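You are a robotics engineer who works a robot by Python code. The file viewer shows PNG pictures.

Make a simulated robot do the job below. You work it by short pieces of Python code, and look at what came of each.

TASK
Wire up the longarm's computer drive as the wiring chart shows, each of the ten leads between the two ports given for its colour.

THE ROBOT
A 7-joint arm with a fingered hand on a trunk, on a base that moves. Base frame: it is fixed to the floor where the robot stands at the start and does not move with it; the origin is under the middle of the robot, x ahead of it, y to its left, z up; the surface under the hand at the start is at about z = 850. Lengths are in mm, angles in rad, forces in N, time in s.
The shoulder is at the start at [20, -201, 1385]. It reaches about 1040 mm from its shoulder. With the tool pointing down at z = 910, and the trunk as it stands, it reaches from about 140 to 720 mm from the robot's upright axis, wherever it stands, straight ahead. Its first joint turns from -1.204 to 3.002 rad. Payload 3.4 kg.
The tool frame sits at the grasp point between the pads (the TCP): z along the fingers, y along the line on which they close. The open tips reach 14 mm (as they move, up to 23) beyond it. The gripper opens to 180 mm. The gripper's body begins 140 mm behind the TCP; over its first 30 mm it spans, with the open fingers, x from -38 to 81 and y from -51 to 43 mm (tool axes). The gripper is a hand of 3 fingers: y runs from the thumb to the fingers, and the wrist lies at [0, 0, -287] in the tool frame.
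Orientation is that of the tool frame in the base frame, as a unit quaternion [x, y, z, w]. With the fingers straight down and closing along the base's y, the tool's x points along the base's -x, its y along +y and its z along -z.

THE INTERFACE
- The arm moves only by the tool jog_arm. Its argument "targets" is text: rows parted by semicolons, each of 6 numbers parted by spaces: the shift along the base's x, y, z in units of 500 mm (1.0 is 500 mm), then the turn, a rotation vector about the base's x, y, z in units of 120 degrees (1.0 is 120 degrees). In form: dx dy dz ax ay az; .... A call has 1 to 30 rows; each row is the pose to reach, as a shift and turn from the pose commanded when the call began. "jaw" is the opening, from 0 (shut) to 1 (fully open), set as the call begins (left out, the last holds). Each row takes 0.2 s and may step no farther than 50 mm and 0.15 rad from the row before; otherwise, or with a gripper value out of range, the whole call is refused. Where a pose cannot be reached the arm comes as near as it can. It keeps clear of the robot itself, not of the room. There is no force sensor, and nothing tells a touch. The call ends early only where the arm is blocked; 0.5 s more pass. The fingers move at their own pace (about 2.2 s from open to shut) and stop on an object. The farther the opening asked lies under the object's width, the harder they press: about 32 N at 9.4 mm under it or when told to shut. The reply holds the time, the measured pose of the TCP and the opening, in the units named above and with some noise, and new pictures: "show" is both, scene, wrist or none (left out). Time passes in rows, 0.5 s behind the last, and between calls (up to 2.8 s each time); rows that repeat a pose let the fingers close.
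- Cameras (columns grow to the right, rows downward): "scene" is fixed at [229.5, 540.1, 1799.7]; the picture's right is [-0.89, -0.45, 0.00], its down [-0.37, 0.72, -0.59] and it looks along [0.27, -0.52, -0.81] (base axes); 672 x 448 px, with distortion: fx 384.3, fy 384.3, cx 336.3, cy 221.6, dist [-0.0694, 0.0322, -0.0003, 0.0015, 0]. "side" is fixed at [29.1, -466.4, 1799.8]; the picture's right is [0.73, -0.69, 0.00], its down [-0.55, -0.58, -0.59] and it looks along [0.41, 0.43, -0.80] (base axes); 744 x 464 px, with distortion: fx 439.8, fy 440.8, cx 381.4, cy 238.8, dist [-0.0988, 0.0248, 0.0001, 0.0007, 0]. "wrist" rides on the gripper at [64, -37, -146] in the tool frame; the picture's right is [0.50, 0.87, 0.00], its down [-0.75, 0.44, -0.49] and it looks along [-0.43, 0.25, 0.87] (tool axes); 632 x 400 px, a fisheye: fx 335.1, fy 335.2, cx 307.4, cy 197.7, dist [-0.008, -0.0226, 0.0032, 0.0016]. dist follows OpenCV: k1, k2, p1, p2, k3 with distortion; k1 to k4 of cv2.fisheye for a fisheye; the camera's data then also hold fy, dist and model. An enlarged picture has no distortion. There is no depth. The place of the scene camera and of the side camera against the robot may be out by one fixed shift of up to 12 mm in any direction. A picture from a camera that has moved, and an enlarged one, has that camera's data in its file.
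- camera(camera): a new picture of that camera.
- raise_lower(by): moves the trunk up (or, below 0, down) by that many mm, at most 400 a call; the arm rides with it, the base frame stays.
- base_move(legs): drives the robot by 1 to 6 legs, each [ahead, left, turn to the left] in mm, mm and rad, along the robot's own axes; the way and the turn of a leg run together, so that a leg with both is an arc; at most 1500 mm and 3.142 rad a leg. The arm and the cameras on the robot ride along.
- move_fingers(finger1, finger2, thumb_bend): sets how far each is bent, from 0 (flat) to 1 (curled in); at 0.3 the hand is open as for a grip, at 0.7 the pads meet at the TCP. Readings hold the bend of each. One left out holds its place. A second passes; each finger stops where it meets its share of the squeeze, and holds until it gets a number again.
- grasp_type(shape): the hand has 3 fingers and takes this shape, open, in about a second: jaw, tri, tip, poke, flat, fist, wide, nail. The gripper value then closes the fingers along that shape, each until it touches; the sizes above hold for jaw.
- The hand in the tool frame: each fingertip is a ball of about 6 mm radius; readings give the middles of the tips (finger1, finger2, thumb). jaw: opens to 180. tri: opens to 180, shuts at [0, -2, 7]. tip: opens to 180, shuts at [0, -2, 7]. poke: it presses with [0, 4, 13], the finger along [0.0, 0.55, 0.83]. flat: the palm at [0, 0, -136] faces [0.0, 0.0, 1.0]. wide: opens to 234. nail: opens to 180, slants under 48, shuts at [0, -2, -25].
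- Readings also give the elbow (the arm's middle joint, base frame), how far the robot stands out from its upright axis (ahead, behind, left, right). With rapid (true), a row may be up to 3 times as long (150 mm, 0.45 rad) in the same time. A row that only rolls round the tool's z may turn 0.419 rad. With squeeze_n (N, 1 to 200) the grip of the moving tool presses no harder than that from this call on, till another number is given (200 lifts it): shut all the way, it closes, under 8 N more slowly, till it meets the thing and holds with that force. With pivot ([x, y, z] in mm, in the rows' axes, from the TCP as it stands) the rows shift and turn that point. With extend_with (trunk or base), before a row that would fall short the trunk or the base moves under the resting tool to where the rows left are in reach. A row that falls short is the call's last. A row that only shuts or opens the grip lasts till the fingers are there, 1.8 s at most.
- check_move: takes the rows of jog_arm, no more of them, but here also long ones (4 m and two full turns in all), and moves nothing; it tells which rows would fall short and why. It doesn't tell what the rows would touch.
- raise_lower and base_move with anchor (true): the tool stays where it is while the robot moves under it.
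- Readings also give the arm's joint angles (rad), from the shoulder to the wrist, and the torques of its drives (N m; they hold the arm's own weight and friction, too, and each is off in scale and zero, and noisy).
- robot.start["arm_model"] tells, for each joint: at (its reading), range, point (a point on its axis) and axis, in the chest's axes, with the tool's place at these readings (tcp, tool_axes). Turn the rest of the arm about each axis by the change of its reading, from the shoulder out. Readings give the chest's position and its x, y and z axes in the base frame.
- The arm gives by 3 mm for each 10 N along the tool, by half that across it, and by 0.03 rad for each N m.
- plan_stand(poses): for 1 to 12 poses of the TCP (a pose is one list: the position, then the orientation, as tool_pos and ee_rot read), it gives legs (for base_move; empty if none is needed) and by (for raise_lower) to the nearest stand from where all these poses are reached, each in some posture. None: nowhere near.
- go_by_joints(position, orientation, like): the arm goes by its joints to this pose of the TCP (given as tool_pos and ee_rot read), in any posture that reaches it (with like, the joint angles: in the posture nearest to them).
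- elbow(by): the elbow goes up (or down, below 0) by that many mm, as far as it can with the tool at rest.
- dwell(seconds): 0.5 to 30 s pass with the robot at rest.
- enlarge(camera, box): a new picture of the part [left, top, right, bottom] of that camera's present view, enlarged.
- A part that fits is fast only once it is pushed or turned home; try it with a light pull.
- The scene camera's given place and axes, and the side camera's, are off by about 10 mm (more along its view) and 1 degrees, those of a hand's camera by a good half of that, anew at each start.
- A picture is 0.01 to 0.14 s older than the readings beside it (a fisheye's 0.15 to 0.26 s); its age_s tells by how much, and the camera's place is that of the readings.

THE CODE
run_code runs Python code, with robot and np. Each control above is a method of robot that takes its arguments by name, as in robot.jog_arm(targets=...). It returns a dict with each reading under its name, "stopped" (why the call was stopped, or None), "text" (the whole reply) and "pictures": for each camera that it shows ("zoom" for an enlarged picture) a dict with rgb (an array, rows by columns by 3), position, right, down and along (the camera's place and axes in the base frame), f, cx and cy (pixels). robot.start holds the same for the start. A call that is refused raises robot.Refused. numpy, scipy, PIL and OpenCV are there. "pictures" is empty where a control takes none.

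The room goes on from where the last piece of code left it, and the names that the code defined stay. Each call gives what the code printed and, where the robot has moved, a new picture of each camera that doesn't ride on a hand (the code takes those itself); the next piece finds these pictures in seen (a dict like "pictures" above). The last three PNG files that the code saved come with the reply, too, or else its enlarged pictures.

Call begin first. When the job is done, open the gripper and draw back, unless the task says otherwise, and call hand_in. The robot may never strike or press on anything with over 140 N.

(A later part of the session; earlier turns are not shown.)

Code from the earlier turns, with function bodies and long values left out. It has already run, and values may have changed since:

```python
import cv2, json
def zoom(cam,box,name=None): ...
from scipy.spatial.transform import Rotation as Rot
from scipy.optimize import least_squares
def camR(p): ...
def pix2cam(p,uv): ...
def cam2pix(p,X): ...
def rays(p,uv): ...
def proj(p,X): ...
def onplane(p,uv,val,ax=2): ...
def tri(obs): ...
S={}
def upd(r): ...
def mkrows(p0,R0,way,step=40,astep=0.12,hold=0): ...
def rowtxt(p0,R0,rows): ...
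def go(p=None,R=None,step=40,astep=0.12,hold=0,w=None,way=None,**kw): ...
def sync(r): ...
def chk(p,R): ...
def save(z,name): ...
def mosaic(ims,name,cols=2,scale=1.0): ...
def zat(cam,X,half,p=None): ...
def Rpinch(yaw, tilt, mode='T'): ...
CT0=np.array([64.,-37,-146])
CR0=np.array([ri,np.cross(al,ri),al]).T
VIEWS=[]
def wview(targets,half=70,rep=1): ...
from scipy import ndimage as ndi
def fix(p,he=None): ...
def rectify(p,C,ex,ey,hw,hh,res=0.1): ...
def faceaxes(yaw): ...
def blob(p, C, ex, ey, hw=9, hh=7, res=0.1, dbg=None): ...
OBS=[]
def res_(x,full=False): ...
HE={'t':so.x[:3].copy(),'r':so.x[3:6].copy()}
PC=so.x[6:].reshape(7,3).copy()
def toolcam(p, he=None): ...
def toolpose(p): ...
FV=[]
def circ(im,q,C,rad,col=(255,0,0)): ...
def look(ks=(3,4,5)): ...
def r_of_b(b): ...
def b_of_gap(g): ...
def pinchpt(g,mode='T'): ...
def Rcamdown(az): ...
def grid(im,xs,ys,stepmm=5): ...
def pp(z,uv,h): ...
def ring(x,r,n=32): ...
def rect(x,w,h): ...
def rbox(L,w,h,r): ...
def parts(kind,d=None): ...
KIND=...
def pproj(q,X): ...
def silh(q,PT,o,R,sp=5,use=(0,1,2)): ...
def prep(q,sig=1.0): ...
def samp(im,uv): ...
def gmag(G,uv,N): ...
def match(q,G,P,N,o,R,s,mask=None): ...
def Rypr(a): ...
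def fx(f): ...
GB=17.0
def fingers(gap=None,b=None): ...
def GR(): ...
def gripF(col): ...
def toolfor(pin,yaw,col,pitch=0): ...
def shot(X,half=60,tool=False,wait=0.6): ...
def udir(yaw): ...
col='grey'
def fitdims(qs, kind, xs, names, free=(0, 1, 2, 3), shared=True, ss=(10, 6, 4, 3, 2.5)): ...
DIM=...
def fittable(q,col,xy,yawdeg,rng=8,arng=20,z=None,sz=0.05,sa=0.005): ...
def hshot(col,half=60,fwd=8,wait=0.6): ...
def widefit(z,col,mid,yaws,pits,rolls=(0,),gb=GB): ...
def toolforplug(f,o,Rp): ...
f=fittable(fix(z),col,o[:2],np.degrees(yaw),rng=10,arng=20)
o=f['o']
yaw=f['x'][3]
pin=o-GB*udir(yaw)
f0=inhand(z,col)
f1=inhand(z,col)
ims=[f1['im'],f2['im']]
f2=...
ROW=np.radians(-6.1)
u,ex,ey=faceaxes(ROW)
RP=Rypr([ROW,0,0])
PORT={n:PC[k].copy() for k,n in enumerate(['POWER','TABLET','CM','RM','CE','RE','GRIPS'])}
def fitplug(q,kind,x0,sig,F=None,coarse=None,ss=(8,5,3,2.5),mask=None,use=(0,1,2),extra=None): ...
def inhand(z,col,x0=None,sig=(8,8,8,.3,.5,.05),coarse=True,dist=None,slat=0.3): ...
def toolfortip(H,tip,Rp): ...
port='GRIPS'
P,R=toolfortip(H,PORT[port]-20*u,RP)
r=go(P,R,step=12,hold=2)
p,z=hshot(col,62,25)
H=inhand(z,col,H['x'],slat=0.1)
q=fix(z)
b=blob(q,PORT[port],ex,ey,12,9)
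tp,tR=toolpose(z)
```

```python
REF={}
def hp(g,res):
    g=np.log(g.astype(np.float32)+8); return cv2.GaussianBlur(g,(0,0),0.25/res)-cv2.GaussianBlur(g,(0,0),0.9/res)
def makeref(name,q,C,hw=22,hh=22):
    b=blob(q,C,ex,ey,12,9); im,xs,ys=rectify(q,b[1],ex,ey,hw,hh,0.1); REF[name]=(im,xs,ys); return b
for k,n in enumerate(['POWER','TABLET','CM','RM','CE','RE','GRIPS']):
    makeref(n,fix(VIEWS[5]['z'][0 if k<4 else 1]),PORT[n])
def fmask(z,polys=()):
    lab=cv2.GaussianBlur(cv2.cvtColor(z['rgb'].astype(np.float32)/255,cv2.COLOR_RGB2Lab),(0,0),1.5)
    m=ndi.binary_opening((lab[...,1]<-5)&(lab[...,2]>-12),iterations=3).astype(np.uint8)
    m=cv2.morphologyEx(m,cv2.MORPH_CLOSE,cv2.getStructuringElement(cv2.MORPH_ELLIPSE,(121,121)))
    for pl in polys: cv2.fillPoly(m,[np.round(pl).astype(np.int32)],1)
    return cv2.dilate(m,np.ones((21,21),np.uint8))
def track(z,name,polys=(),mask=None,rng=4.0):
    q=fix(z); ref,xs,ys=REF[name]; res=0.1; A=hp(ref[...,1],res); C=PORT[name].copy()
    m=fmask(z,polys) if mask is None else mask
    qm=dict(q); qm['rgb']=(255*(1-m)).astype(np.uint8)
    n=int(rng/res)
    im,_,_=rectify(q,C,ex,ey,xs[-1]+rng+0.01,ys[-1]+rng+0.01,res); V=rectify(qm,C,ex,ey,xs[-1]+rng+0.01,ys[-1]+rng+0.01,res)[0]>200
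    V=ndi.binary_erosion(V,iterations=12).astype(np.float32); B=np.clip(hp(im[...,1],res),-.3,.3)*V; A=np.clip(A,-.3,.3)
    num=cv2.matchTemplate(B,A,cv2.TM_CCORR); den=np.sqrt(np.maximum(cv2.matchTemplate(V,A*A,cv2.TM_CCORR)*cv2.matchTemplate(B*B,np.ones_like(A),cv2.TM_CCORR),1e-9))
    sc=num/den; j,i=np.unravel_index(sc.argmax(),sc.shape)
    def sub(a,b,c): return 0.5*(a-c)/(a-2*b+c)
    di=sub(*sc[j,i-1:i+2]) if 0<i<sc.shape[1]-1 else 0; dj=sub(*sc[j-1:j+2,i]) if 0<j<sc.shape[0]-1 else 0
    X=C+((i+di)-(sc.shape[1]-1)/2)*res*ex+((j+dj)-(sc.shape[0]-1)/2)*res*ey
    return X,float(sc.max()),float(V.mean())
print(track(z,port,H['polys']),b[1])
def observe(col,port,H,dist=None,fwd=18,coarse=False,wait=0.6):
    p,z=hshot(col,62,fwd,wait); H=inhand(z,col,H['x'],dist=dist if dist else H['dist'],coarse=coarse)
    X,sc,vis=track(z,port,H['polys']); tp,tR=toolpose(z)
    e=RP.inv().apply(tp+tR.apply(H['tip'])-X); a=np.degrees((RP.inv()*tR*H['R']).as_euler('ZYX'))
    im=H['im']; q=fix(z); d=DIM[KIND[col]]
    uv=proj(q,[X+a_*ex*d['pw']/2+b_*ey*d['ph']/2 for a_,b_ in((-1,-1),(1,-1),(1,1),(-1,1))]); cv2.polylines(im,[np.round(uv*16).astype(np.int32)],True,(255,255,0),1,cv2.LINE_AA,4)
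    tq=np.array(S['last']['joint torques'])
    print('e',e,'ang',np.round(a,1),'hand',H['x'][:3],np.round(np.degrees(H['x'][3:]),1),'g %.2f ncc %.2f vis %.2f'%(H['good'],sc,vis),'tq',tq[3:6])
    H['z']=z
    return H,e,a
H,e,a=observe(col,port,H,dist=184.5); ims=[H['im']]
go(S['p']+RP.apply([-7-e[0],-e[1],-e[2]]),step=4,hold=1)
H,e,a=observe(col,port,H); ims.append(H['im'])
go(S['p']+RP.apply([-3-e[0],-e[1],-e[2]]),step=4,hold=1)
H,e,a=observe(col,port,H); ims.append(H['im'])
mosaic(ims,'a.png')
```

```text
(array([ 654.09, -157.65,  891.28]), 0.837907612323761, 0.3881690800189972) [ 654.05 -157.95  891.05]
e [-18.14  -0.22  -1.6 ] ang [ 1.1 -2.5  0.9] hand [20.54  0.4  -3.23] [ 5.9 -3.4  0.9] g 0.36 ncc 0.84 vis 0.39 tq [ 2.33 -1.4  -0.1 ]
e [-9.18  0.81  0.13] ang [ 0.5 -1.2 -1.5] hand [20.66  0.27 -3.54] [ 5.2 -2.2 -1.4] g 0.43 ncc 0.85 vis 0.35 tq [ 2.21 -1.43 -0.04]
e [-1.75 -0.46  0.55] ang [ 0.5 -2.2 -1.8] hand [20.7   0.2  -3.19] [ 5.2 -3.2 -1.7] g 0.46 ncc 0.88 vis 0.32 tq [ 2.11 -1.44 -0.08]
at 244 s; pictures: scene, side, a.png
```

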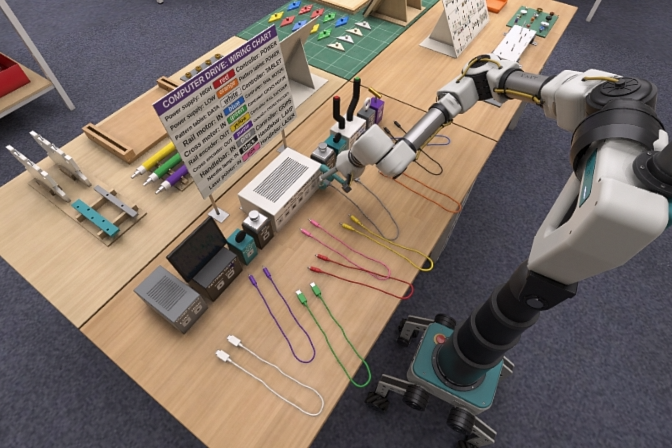

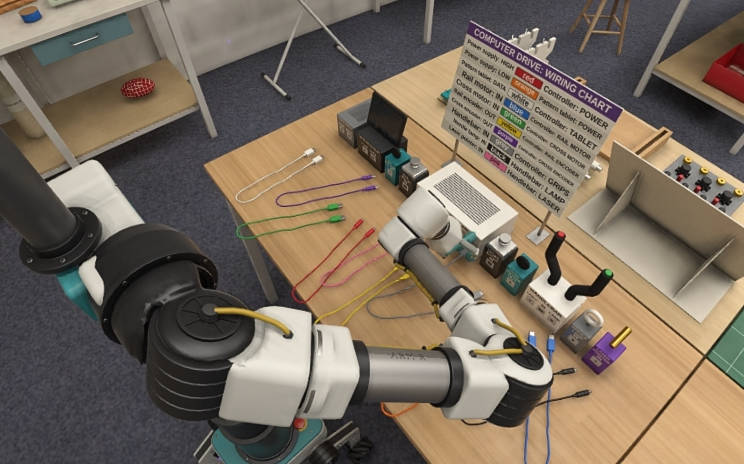

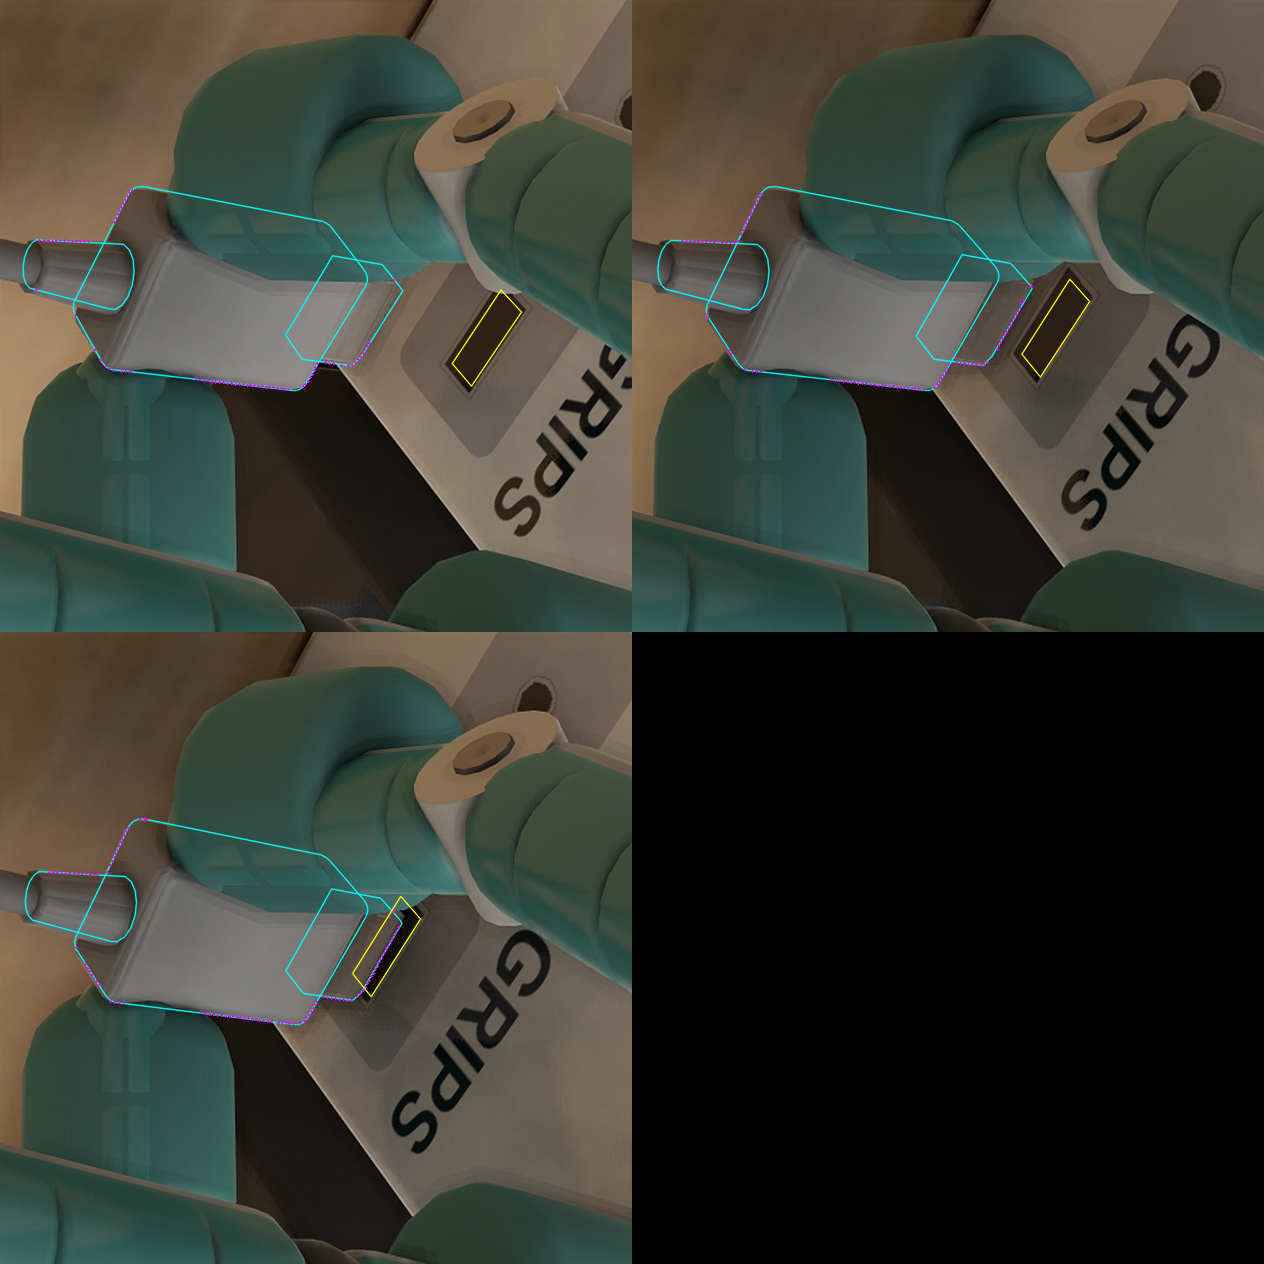

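```python
ims=[]; tq0=np.array(S['last']['joint torques']); x0=H['x'].copy()
for i in range(6):
    go(S['p']+RP.apply([1.5,0,0]),hold=1)
    H,e,a=observe(col,port,H); ims.append(H['im'][130:480,0:500])
    if np.linalg.norm(H['x'][:3]-x0[:3])>2.0: break
mosaic(ims,'a.png',cols=3)
```

```text
e [ 0.8  -1.61 -1.05] ang [-3.2 -0.9  0.2] hand [21.1  -0.53 -3.5 ] [ 1.4 -1.8  0.3] g 0.52 ncc 0.86 vis 0.34 tq [ 1.47 -1.73 -0.27]
e [ 1.74 -2.42 -1.71] ang [-5.8 -0.2 -1.4] hand [21.32 -1.14 -3.6 ] [-1.4 -1.2 -1.3] g 0.46 ncc 0.85 vis 0.31 tq [ 0.35 -2.26 -0.43]
off [-1.78  2.3  -1.12] [ 0.   -0.    0.01]
e [ 1.43 -2.28 -1.45] ang [-6.4 -1.  -1.2] hand [20.92 -1.35 -3.72] [-1.8 -1.9 -1.1] g 0.46 ncc 0.87 vis 0.29 tq [ 0.4  -2.28 -0.54]
e [ 1.55 -1.8  -0.55] ang [-5.  -4.2  2.7] hand [19.74 -1.14 -3.78] [-0.5 -5.1  2.8] g 0.42 ncc 0.87 vis 0.32 tq [-0.08 -2.59 -0.48]
off [-2.77  1.32 -0.32] [ 0.   -0.    0.01]
e [ 2.16 -2.01 -0.85] ang [-6.9 -3.9  3.2] hand [19.27 -1.62 -4.34] [-2.4 -4.8  3.4] g 0.38 ncc 0.87 vis 0.32 tq [ 0.03 -2.6  -0.49]
at 251 s; pictures: scene, side, a.png
```

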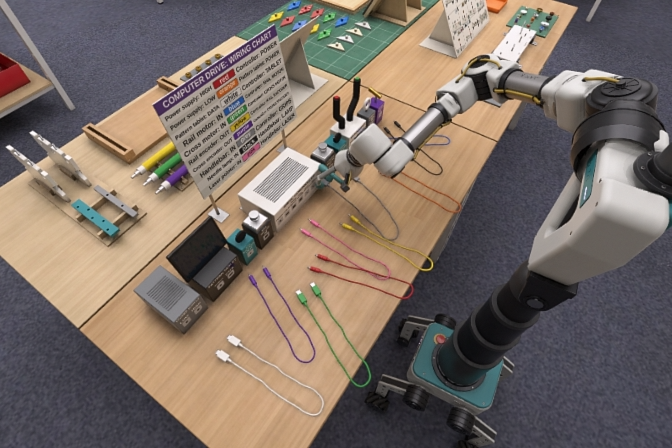

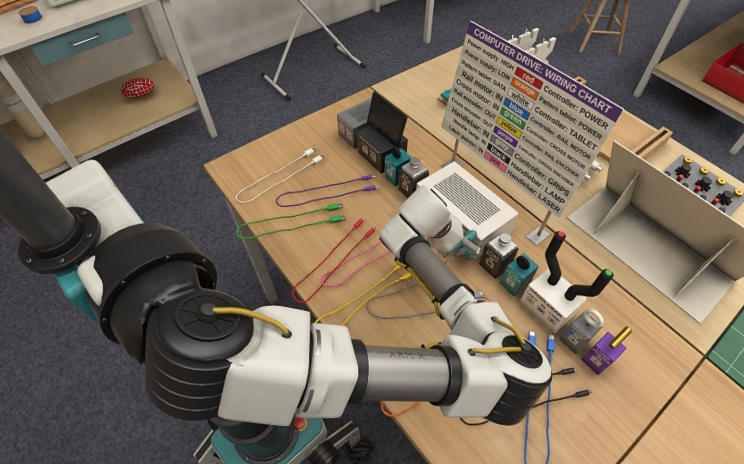

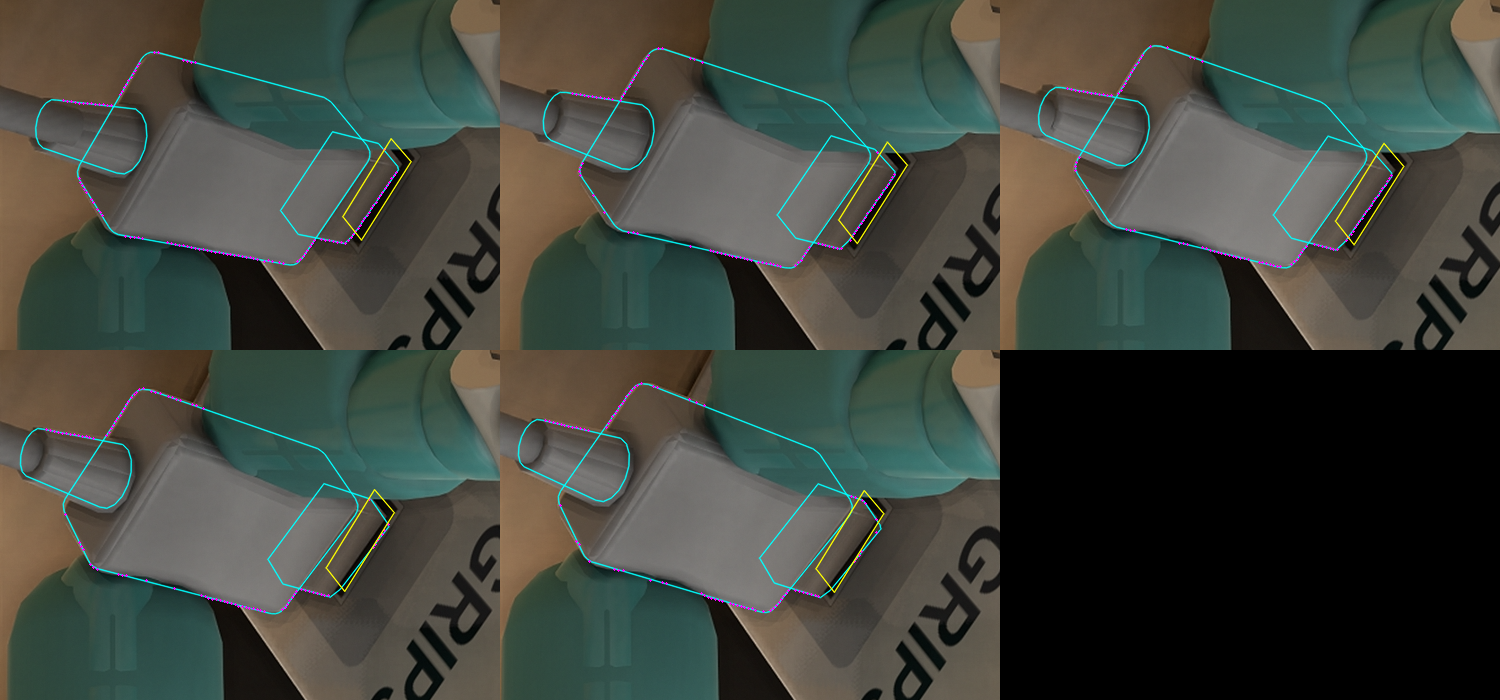

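```python
AM=robot.start['arm_model']
def jac(r):
    q=np.array(r['joint angles'])-AM['at']; pts=np.array(AM['point'],float); ax=np.array(AM['axis'],float); tcp=np.array(AM['tcp'],float)
    for i in range(7):
        Ri=Rot.from_rotvec(ax[i]*q[i]); pts[i+1:]=pts[i]+Ri.apply(pts[i+1:]-pts[i]) if i<6 else pts[i+1:]; 
        if i<6: ax[i+1:]=Ri.apply(ax[i+1:])
        tcp=pts[i]+Ri.apply(tcp-pts[i])
    C=np.array(r['chest axes']).T
    return np.array([C@np.cross(ax[i],tcp-pts[i]) for i in range(7)])/1000
TW=np.array([0.5,0.5,0.35,0.3,0.08,0.06,0.06])
def force(r,tq0):
    J=jac(r); F=np.linalg.lstsq(J/TW[:,None],(np.array(r['joint torques'])-tq0)/TW,rcond=None)[0]
    return RP.inv().apply(F)
r=upd(robot.dwell(seconds=0.6)); print(force(r,tq0),r['fingertips'],r['joint torques'],tq0); print(jac(r)@RP.as_matrix())
p,z=hshot(col,53,20)
mosaic([np.clip(z['rgb']*1.5,0,255).astype(np.uint8),zat('scene',PORT[port]-20*u,36),zat('side',PORT[port]-20*u,38)],'a.png')
```

```text
[ 5.27 -1.96 -0.29] [[14.9, 7.9, 8.9], [-11.0, 4.1, 6.6], [-0.2, 52.9, -38.3]] [20.48, 6.93, 9.48, 0.01, -2.58, -0.53, 0.06] [18.43  4.07  9.05  2.11 -1.44 -0.08  0.1 ]
[[ 0.46  0.05  0.6 ]
 [ 0.12 -0.74 -0.02]
 [ 0.31  0.14  0.43]
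 [-0.31  0.41  0.12]
 [-0.21 -0.01 -0.19]
 [ 0.02  0.29 -0.01]
 [ 0.    0.    0.  ]]
at 252 s; pictures: scene, side, a.png
```

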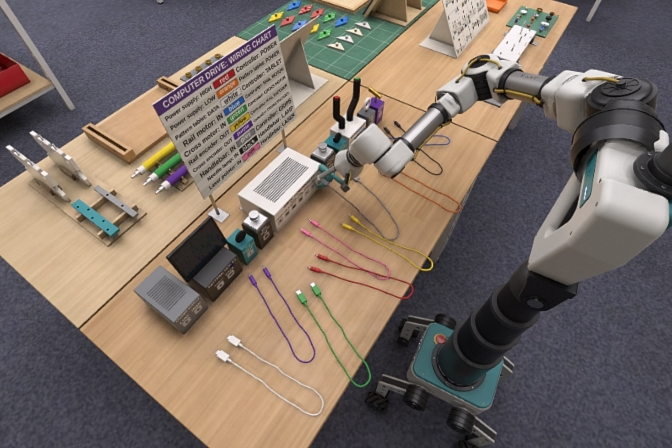

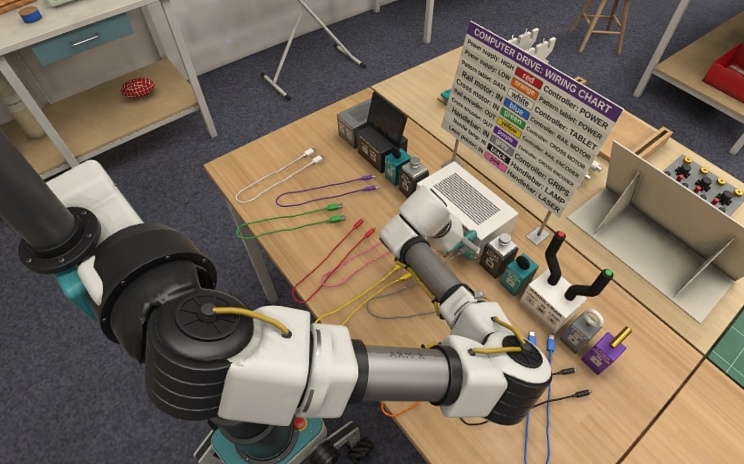

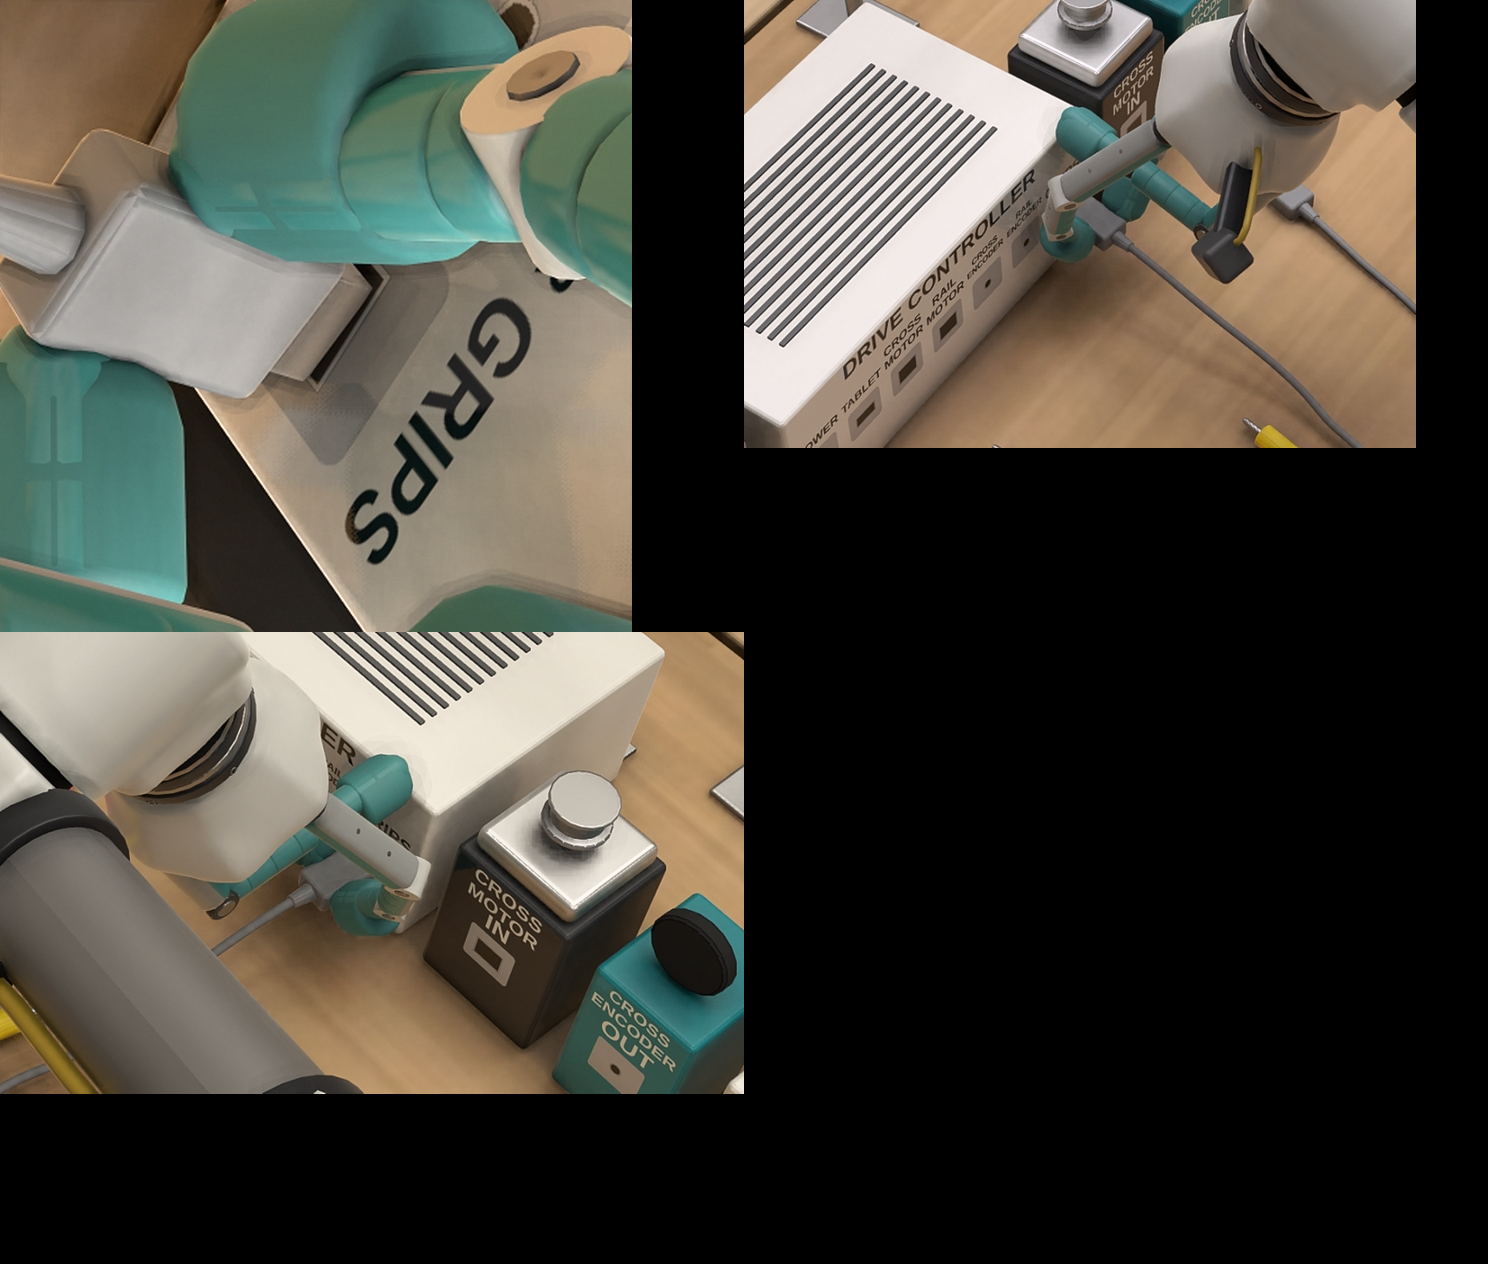

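```python
def track3(z,name,polys=(),mask=None):
    m=fmask(z,polys) if mask is None else mask
    X,sc,vis=track(z,name,mask=m); q=fix(z); ref,xs,ys=REF[name]; A=hp(ref[...,1],0.1)
    qm=dict(q); qm['rgb']=(255*(1-m)).astype(np.uint8)
    pts=[];
    for it in range(2):
        B=hp(rectify(q,X,ex,ey,xs[-1]+0.01,ys[-1]+0.01,0.1)[0][...,1],0.1); V=ndi.binary_erosion(rectify(qm,X,ex,ey,xs[-1]+0.01,ys[-1]+0.01,0.1)[0]>200,iterations=14)
        Ac=np.clip(A,-.25,.25); Bc=np.clip(B,-.25,.25); gy,gx=np.gradient((Ac+Bc)/2,0.1); sel=V&(np.hypot(*np.gradient(Ac,0.1))>0.06)
        yy,xx=np.nonzero(sel); a=Ac[sel]; b=Bc[sel]; gx=gx[sel]; gy=gy[sel]; px=xs[xx]; py=ys[yy]
        J=np.c_[gx,gy,gx*px+gy*py,-a,-np.ones(len(a))]; w=np.ones(len(a)); y=a-b
        for k in range(5):
            s=np.linalg.lstsq(J*w[:,None],y*w,rcond=None)[0]; rr=y-J@s; w=1/np.sqrt(1+(rr/(1.5*np.median(abs(rr))))**2)
        X=X+s[0]*ex+s[1]*ey; X=q['position']+(X-q['position'])/(1+s[2])
    return X,sc,vis
def tipdir(z,H):
    tp,tR=toolpose(z); d=tp+tR.apply(H['tip'])-fix(z)['position']; return RP.inv().apply(d/np.linalg.norm(d))
def observe(col,port,H,dist=None,fwd=18,coarse=False,wait=0.6,pr=True):
    p,z=hshot(col,62,fwd,wait); H=inhand(z,col,H['x'],dist=dist if dist else H['dist'],coarse=coarse)
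    X,sc,vis=track3(z,port,H['polys']); tp,tR=toolpose(z)
    e=RP.inv().apply(tp+tR.apply(H['tip'])-X); a=np.degrees((RP.inv()*tR*H['R']).as_euler('ZYX'))
    im=H['im']; q=fix(z); d=DIM[KIND[col]]
    uv=proj(q,[X+a_*ex*d['pw']/2+b_*ey*d['ph']/2 for a_,b_ in((-1,-1),(1,-1),(1,1),(-1,1))]); cv2.polylines(im,[np.round(uv*16).astype(np.int32)],True,(255,255,0),1,cv2.LINE_AA,4)
    F=force(S['last'],S.get('tq0',np.array(S['last']['joint torques'])))
    if pr: print('e',e,'ang',np.round(a,1),'hand',np.round(H['x'][:3],1),np.round(np.degrees(H['x'][3:]),1),'g %.2f ncc %.2f'%(H['good'],sc),'dX %.1f'%((X-PORT[port])@u),'F',np.round(F,1))
    H['z']=z; H['F']=F; H['ray']=tipdir(z,H); H['X']=X
    return H,e,a
S['tq0']=tq0; ims=[]
H,e,a=observe(col,port,H); 
for i in range(4):
    go(S['p']+RP.apply([-2.5,0,0]),hold=1); H,e,a=observe(col,port,H,coarse=True); ims.append(H['im'][130:480,0:500])
print(H['ray']); mosaic(ims,'a.png',cols=2)
```

```text
e [ 1.22 -2.05 -1.17] ang [-8.4 -1.2 -1.5] hand [19.4 -2.  -5. ] [-3.9 -2.2 -1.2] g 0.44 ncc 0.87 dX 1.0 F [ 5.2 -1.9 -0. ]
e [ 1.51 -2.17 -1.36] ang [-8.6 -0.8 -0.7] hand [20.1 -1.7 -4.7] [-4.2 -1.6 -0.5] g 0.46 ncc 0.86 dX 0.9 F [ 2.3 -1.7  0.3]
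e [ 0.38 -1.69 -0.57] ang [-6.6  0.7 -0.4] hand [21.2 -0.7 -4.3] [-1.9 -0.2 -0.2] g 0.50 ncc 0.88 dX 0.7 F [ 1.  -1.6 -0. ]
e [-2.64 -5.58  2.72] ang [-12.4  -4.3   3.1] hand [21.8 -2.6 -1.9] [-7.8 -5.2  3.5] g 0.22 ncc 0.89 dX 1.1 F [ 0.2  0.1 -0.4]
e [ -3.22 -11.66   0.89] ang [-22.7  -4.4  -1.6] hand [21.1 -5.8 -1.8] [-18.   -5.2  -1.1] g 0.20 ncc 0.87 dX -0.9 F [-0.2  0.   0. ]
[ 0.68 -0.43 -0.6 ]
at 257 s; pictures: scene, side, a.png
```

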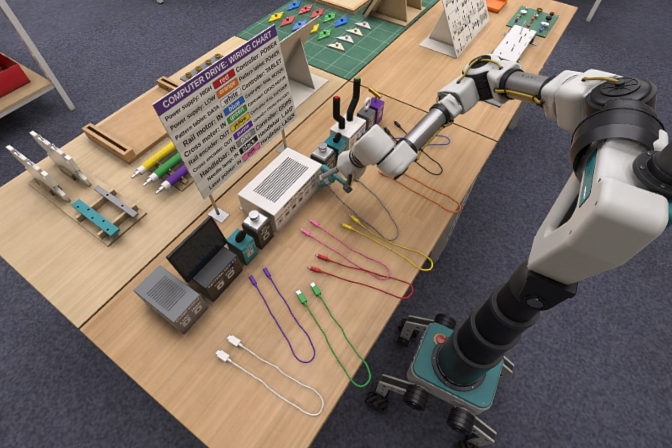

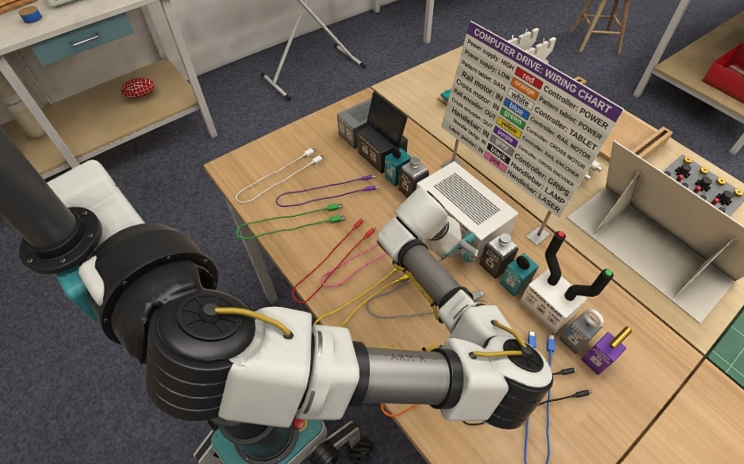

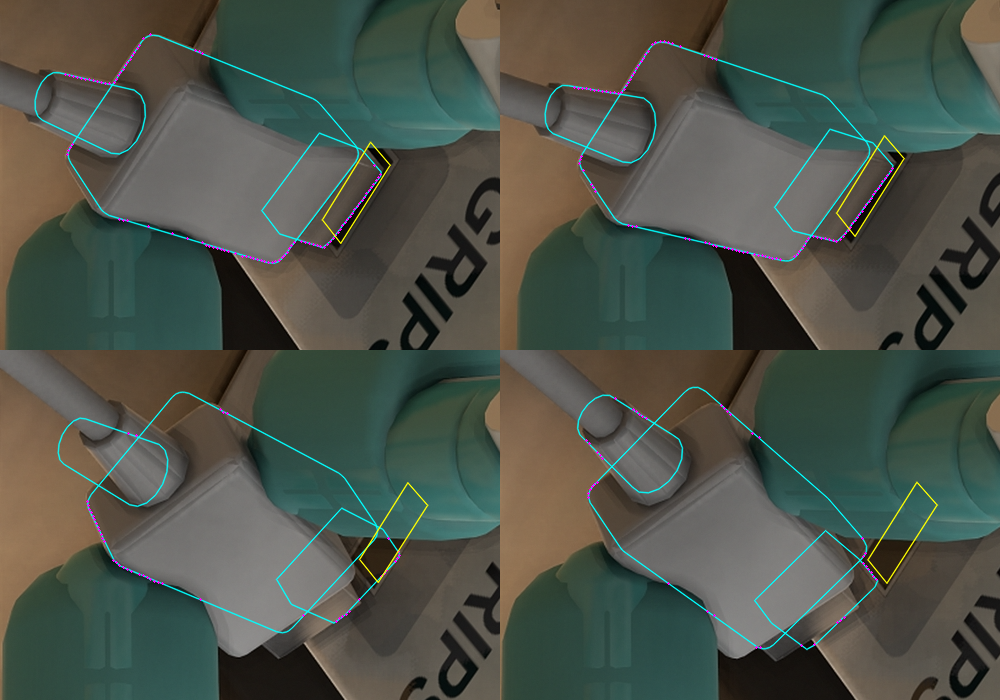

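```python
r=go(S['p']+RP.apply([-12,0,0]),step=4,hold=1); print(r['fingertips'],r['bend'])
ims=[]
for g in (13.5,13.5):
    r=fingers(gap=g); r=upd(robot.dwell(seconds=1)); print(r['fingertips'],r['bend'])
    p,z=hshot(col,62,18); H=inhand(z,col,[20.5,0,-3.3,0,0,0],dist=185.5); print(fx(H)); ims.append(H['im'])
mosaic(ims,'a.png')
```

```text
[[11.9, 15.0, 9.1], [-12.8, 4.8, 5.8], [-0.2, 52.9, -38.3]] [0.64, 0.68, 1.0]
[[12.9, 7.5, 7.0], [-14.2, 6.1, 7.3], [-0.2, 52.9, -38.3]] [0.66, 0.66, 1.0]
[26.21  6.9  -5.08] ypr [ 6.92  6.46 -0.23] good 0.17 rms 0.37
[[12.9, 7.5, 7.0], [-14.2, 6.1, 7.3], [-0.2, 52.9, -38.3]] [0.66, 0.66, 1.0]
[26.22  6.94 -5.1 ] ypr [ 6.96  6.49 -0.36] good 0.18 rms 0.42
at 264 s; pictures: scene, side, a.png
```

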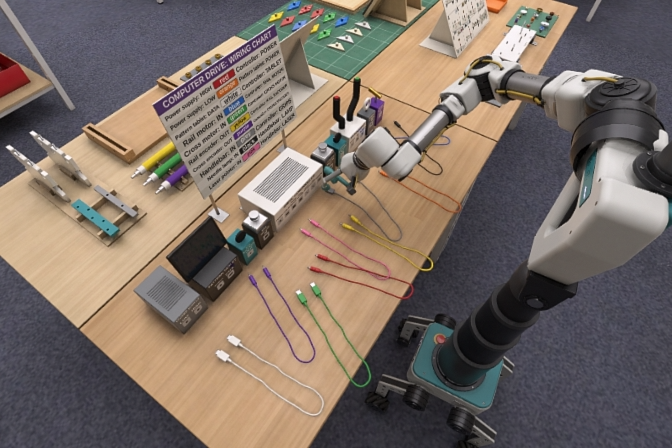

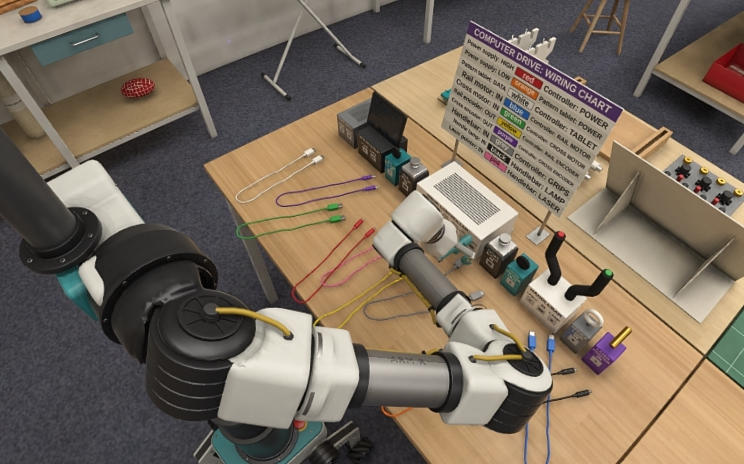

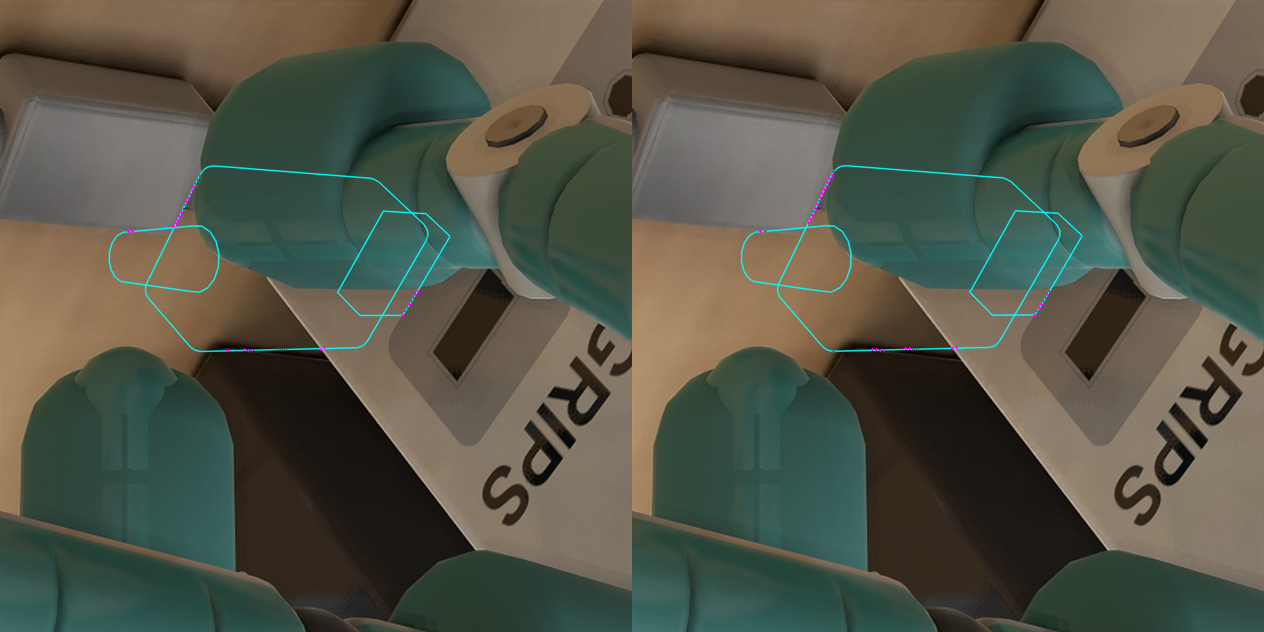

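```python
go(S['p']+RP.apply([-40,0,10]),step=15); go(S['p']+RP.apply([-60,0,90]))
robot.move_fingers(finger1=0.3,finger2=0.3); robot.move_fingers(thumb_bend=0.3); robot.dwell(seconds=1)
def online(y): return PC[3]+ex*((y-PC[3][1])/ex[1])
G0=dict(LOW=420,HIGH=382,TPOW=300,TDATA=260,RENC=180,RMOT=108,CMOT=-225,CENC=-294,LASER=-358,IN=-391,LAMP=-424,NL=-487,LP=-552)
SV=[]
def survey(ys,yawoff=0,tilt=38,d=120,zz=975):
    for y in ys:
        C=online(y); yw=ROW+np.radians(yawoff); P=C-d*udir(yw); P[2]=zz; R=Rpinch(yw,np.radians(tilt),'C')
        t=chk(P,R)
        if not t.startswith('every'): print(y,t[:200]); continue
        go(P,R,hold=2); r=robot.dwell(seconds=0.6); p=robot.camera(camera='wrist')['pictures']['wrist']; zs={}
        allp=dict(PORT); allp.update({n:online(v) for n,v in G0.items() if n not in PORT})
        for n,X in allp.items():
            if abs(X[1]-y)<115: zs[n]=zat('wrist',X,55,fix(p))
        SV.append(dict(r=r,full=p,z=zs,cmd=(S['p'].copy(),S['R'])))
survey([-200,-290,-380,-470,-560])
survey([-520,-400,-260],yawoff=-20,tilt=30,zz=1000)
survey([-60,40,140,220,280])
ims=[]
for v in SV:
    for n,z in v['z'].items():
        if n in G0: im=rectify(fix(z),online(G0[n]),ex,ey,22,22,0.3)[0]; cv2.putText(im,n,(2,12),0,0.45,(255,255,0),1); ims.append(im)
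mosaic(ims,'a.png',cols=9)
```

```text
at 298 s; pictures: scene, side, a.png
```

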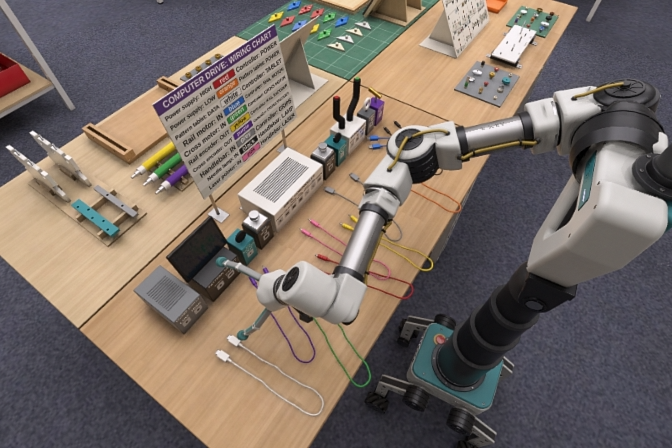

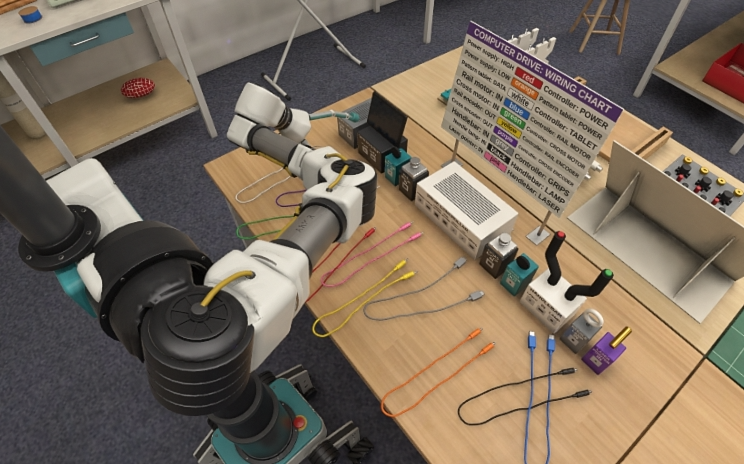

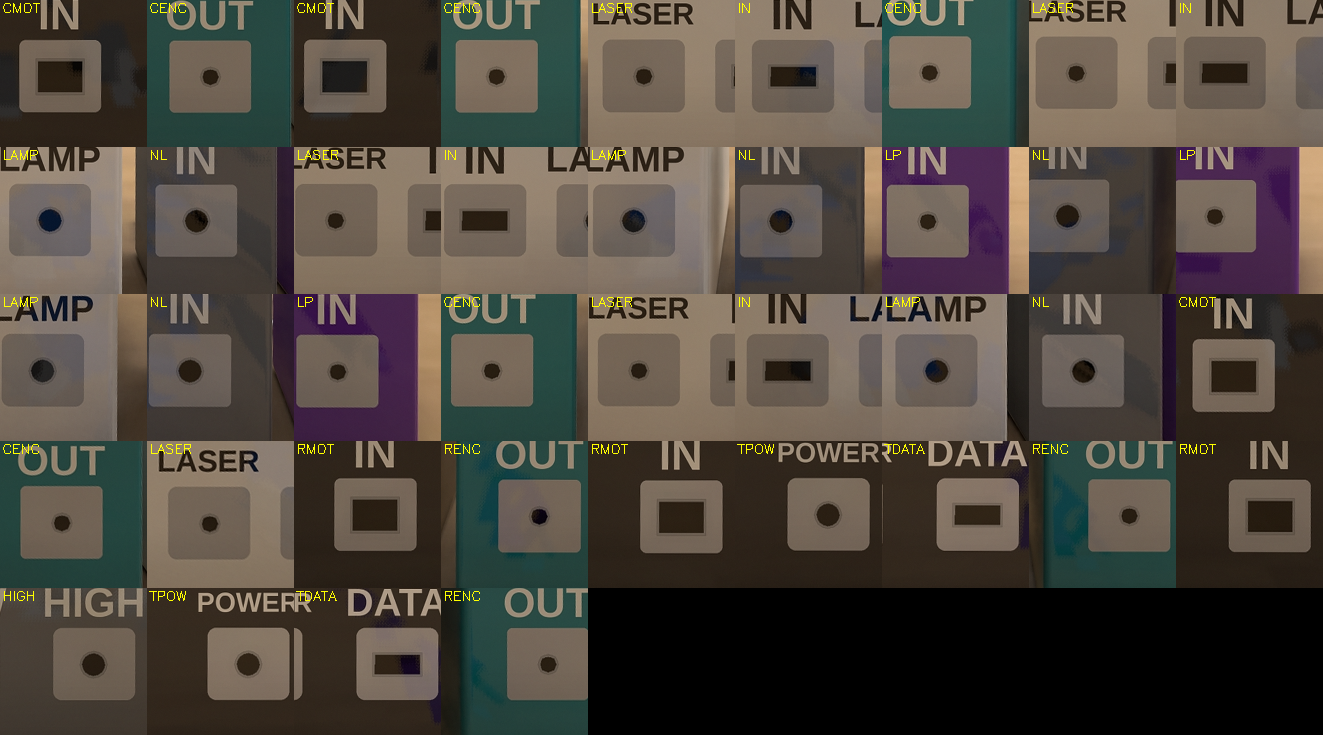

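```python
OB2=[(i,['POWER','TABLET','CM','RM','CE','RE','GRIPS'][k],z,uv) for i,k,z,uv in OBS]
ALLV=[(v['r'],v['full']) for v in VIEWS]
for v in SV:
    i=len(ALLV); ALLV.append((v['r'],v['full']))
    for n,z in v['z'].items():
        C=PORT[n] if n in PORT else online(G0[n]*1.0+( -7 if G0[n]>150 else (7 if G0[n]<-280 else 0)))
        b=blob(fix(z),C,ex,ey,11,8)
        if b: OB2.append((i,n,z,b[0]))
names=sorted(set(o[1] for o in OB2)); print({n:sum(o[1]==n for o in OB2) for n in names})
# ball outlines
BO=[]; rn={0.3:96.0,0.5:51.7,0.64:20.0}; dirs=[(0.866,0.5),(-0.866,0.5),(0,-1)]
app={(0.3,1):(262,196),(0.5,1):(250,209),(0.64,1):(265,206),(0.5,0):(170,295),(0.64,0):(168,283),(0.5,2):(338,290),(0.64,2):(325,280),(0.3,0):(162,290),(0.3,2):(340,298)}
for b,k,T,z in FV:
    C=np.r_[np.array(dirs[k])*rn[b],7.2]; C=0.7*C+0.3*T
    pt=np.array(app[(b,k)],float)+66; n=np.array([(-1,0),(0,-1),(1,0)][k],float); rad=6*z['f']/np.linalg.norm(C-CT0); c=pt-n*rad
    G=prep(z); pts=[]
    for a in np.radians(np.linspace(-30,30,9) if k==1 else np.linspace(-14,14,5)):
        nn=np.array([n[0]*np.cos(a)-n[1]*np.sin(a),n[0]*np.sin(a)+n[1]*np.cos(a)]); ts=np.arange(-5,5.1,.25); P_=c+(rad+ts)[:,None]*nn
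        pts.append(P_[gmag(G,P_,np.broadcast_to(nn,P_.shape)).argmax()])
    BO.append((C,z,pix2cam(z,pts)))
RAYS=np.array([pix2cam(o[2],[o[3]])[0] for o in OB2]); VI=np.array([o[0] for o in OB2]); NI=np.array([names.index(o[1]) for o in OB2])
VR=Rot.from_matrix([camR(p) for r,p in ALLV]); VP=np.array([(np.array(p['position'])+np.array(r['tool_pos'])+toolpose(p)[1].apply(CT0))/2 for r,p in ALLV])
nv=len(ALLV); nn_=len(names)
def unp(x): return x[:3],x[3:6],x[6:9],x[9:9+nn_],x[9+nn_:9+nn_+nv*6].reshape(nv,6)
def portsof(g,s):
    uu,e1,_=faceaxes(g[2]); return np.array([0,0,g[1]])+uu*g[0]+s[:,None]*e1
def resb(x,wb=1):
    t,r,g,s,dv=unp(x); P=portsof(g,s); Rv=Rot.from_rotvec(dv[:,3:])*VR; pos=VP+dv[:,:3]+Rv.apply(t); Rc=Rv*Rot.from_rotvec(r)
    c=Rc[VI].inv().apply(P[NI]-pos[VI]); e=np.cross(c,RAYS)/0.08
    out=[e.ravel(),(dv[:,:3]/0.45).ravel(),(dv[:,3:]/0.0013).ravel()]
    for C,z,d in BO:
        cc=Rot.from_rotvec(r).inv().apply(CR0.T@(C-CT0)-t); out.append(wb*(np.linalg.norm(np.cross(d,cc),axis=1)-6)/0.5/np.sqrt(len(d)))
    return np.concatenate(out)
s0=np.array([(PORT[n] if n in PORT else online(G0[n]))@ex for n in names])
x0=np.r_[HE['t'],HE['r'],PC[3]@u,890,ROW,s0,np.zeros(nv*6)]
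for wb in (0,1):
    so=least_squares(resb,x0,args=(wb,),loss='soft_l1',x_scale='jac'); t,r,g,s,dv=unp(so.x)
    sd=np.sqrt(np.diag(np.linalg.inv(so.jac.T@so.jac)))
    print(t,np.degrees(r),sd[:3],np.degrees(sd[3:6]),g[:2],np.degrees(g[2]),'dv',dv.std(0)[:3],dv.std(0)[3:]*1000,so.cost)
    print('balls',[round(float((np.linalg.norm(np.cross(d,Rot.from_rotvec(r).inv().apply(CR0.T@(C-CT0)-t)),axis=1)-6).mean()),2) for C,z,d in BO])
print(dict(zip(names,np.round(s,2)))); print(np.abs(so.fun[:3*len(OB2)]).mean()*0.08)
```

```text
{'CE': 14, 'CENC': 5, 'CM': 16, 'CMOT': 1, 'GRIPS': 14, 'HIGH': 1, 'IN': 4, 'LAMP': 4, 'LASER': 5, 'LP': 3, 'NL': 5, 'POWER': 14, 'RE': 13, 'RENC': 3, 'RM': 24, 'RMOT': 1, 'TABLET': 13, 'TDATA': 2, 'TPOW': 2}
[ 4.68  0.69 -1.47] [0.35 0.47 0.24] [0.44 0.53 0.59] [0.06 0.06 0.04] [665.71 889.44] -6.10484409913272 dv [0.3  0.27 0.29] [0.57 0.75 0.78] 36.076343235451596
balls [0.28, 0.9, 0.6, -0.05, 0.91, 1.01, 0.22, 1.02, 0.8]
[ 4.38  1.36 -2.26] [0.35 0.49 0.24] [0.29 0.34 0.39] [0.06 0.06 0.04] [665.34 890.33] -6.102543775478595 dv [0.35 0.28 0.28] [0.56 0.72 0.81] 39.36420279435238
balls [0.06, 0.07, -0.04, 0.02, 0.18, 0.54, 0.42, 0.38, 0.5]
{'CE': np.float64(20.27), 'CENC': np.float64(219.13), 'CM': np.float64(-45.75), 'CMOT': np.float64(150.12), 'GRIPS': np.float64(86.25), 'HIGH': np.float64(-447.79), 'IN': np.float64(315.22), 'LAMP': np.float64(348.18), 'LASER': np.float64(282.14), 'LP': np.float64(474.26), 'NL': np.float64(410.24), 'POWER': np.float64(-111.76), 'RE': np.float64(53.25), 'RENC': np.float64(-244.88), 'RM': np.float64(-12.75), 'RMOT': np.float64(-175.79), 'TABLET': np.float64(-78.69), 'TDATA': np.float64(-324.82), 'TPOW': np.float64(-364.88)}
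0.015229973850747971
at 298 s; pictures: none, as the robot has not moved
```

```python
HE={'t':t.copy(),'r':r.copy()}; ROW=g[2]; u,ex,ey=faceaxes(ROW); RP=Rypr([ROW,0,0]); GEO=g.copy()
PORT=dict(zip(names,portsof(g,s))); PORT['LOW']=PORT['HIGH']-40*ex
for n in names:
    cand=[]
    for i,nm,z,uv in OB2:
        if nm!=n: continue
        q=fix(z); Rv=Rot.from_rotvec(dv[i,3:])*VR[i]; q['position']=VP[i]+dv[i,:3]+Rv.apply(t); q['right'],q['down'],q['along']=(Rv*Rot.from_rotvec(r)).as_matrix().T
        im,xs,ys=rectify(q,PORT[n],ex,ey,22,22,0.1); d=PORT[n]-q['position']; D=np.linalg.norm(d)
        if (im.sum(2)==0).mean()<0.001: cand.append((z['f']/D*(d@u/D)**2,im))
    REF[n]=(max(cand,key=lambda c:c[0])[1],xs,ys)
mosaic([REF[n][0] for n in names],'b.png',cols=10,scale=0.3)
print({n:np.round(v,1).tolist() for n,v in PORT.items()})
go([520,60,1010],Rpinch(ROW,np.radians(30),'C'))
PV={}
for nm,c,lst in [('yellow',(500,-56,856),[(0,30,'T'),(0,30,'F'),(30,15,'T'),(0,15,'C')]),('grey',(556,-234,856),[(-20,30,'T'),(-20,30,'F'),(20,15,'T'),(-20,10,'C')]),('orange',(490,-308,856),[(0,30,'T'),(0,30,'F'),(30,15,'T')])]:
    PV[nm]=[]
    for yw,tl,m in lst:
        R=Rpinch(np.radians(yw),np.radians(tl),m); d=R.apply(-CT0/np.linalg.norm(CT0)); P=np.array(c)-d*(85/-d[2])
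        if m!='C' and tl>20: P=P+[0,0,5]
        go(P+[0,0,25],R); go(P,R,hold=2); PV[nm].append(shot(c,53)[1])
mosaic(PV['yellow']+PV['grey']+PV['orange'],'a.png',cols=4,scale=0.6)
```

```text
{'CE': [659.4, -90.9, 890.3], 'CENC': [638.3, -288.6, 890.3], 'CM': [666.4, -25.2, 890.3], 'CMOT': [645.6, -220.0, 890.3], 'GRIPS': [652.4, -156.5, 890.3], 'HIGH': [709.2, 374.5, 890.3], 'IN': [628.1, -384.2, 890.3], 'LAMP': [624.6, -416.9, 890.3], 'LASER': [631.6, -351.3, 890.3], 'LP': [611.2, -542.3, 890.3], 'NL': [618.0, -478.6, 890.3], 'POWER': [673.5, 40.4, 890.3], 'RE': [655.9, -123.7, 890.3], 'RENC': [687.6, 172.8, 890.3], 'RM': [662.9, -58.1, 890.3], 'RMOT': [680.3, 104.1, 890.3], 'TABLET': [669.9, 7.5, 890.3], 'TDATA': [696.1, 252.3, 890.3], 'TPOW': [700.4, 292.1, 890.3], 'LOW': [713.4, 414.3, 890.3]}
off [ 3.12  3.8  -0.2 ] [-0.01  0.    0.02]
at 351 s; pictures: scene, side, b.png, a.png
```

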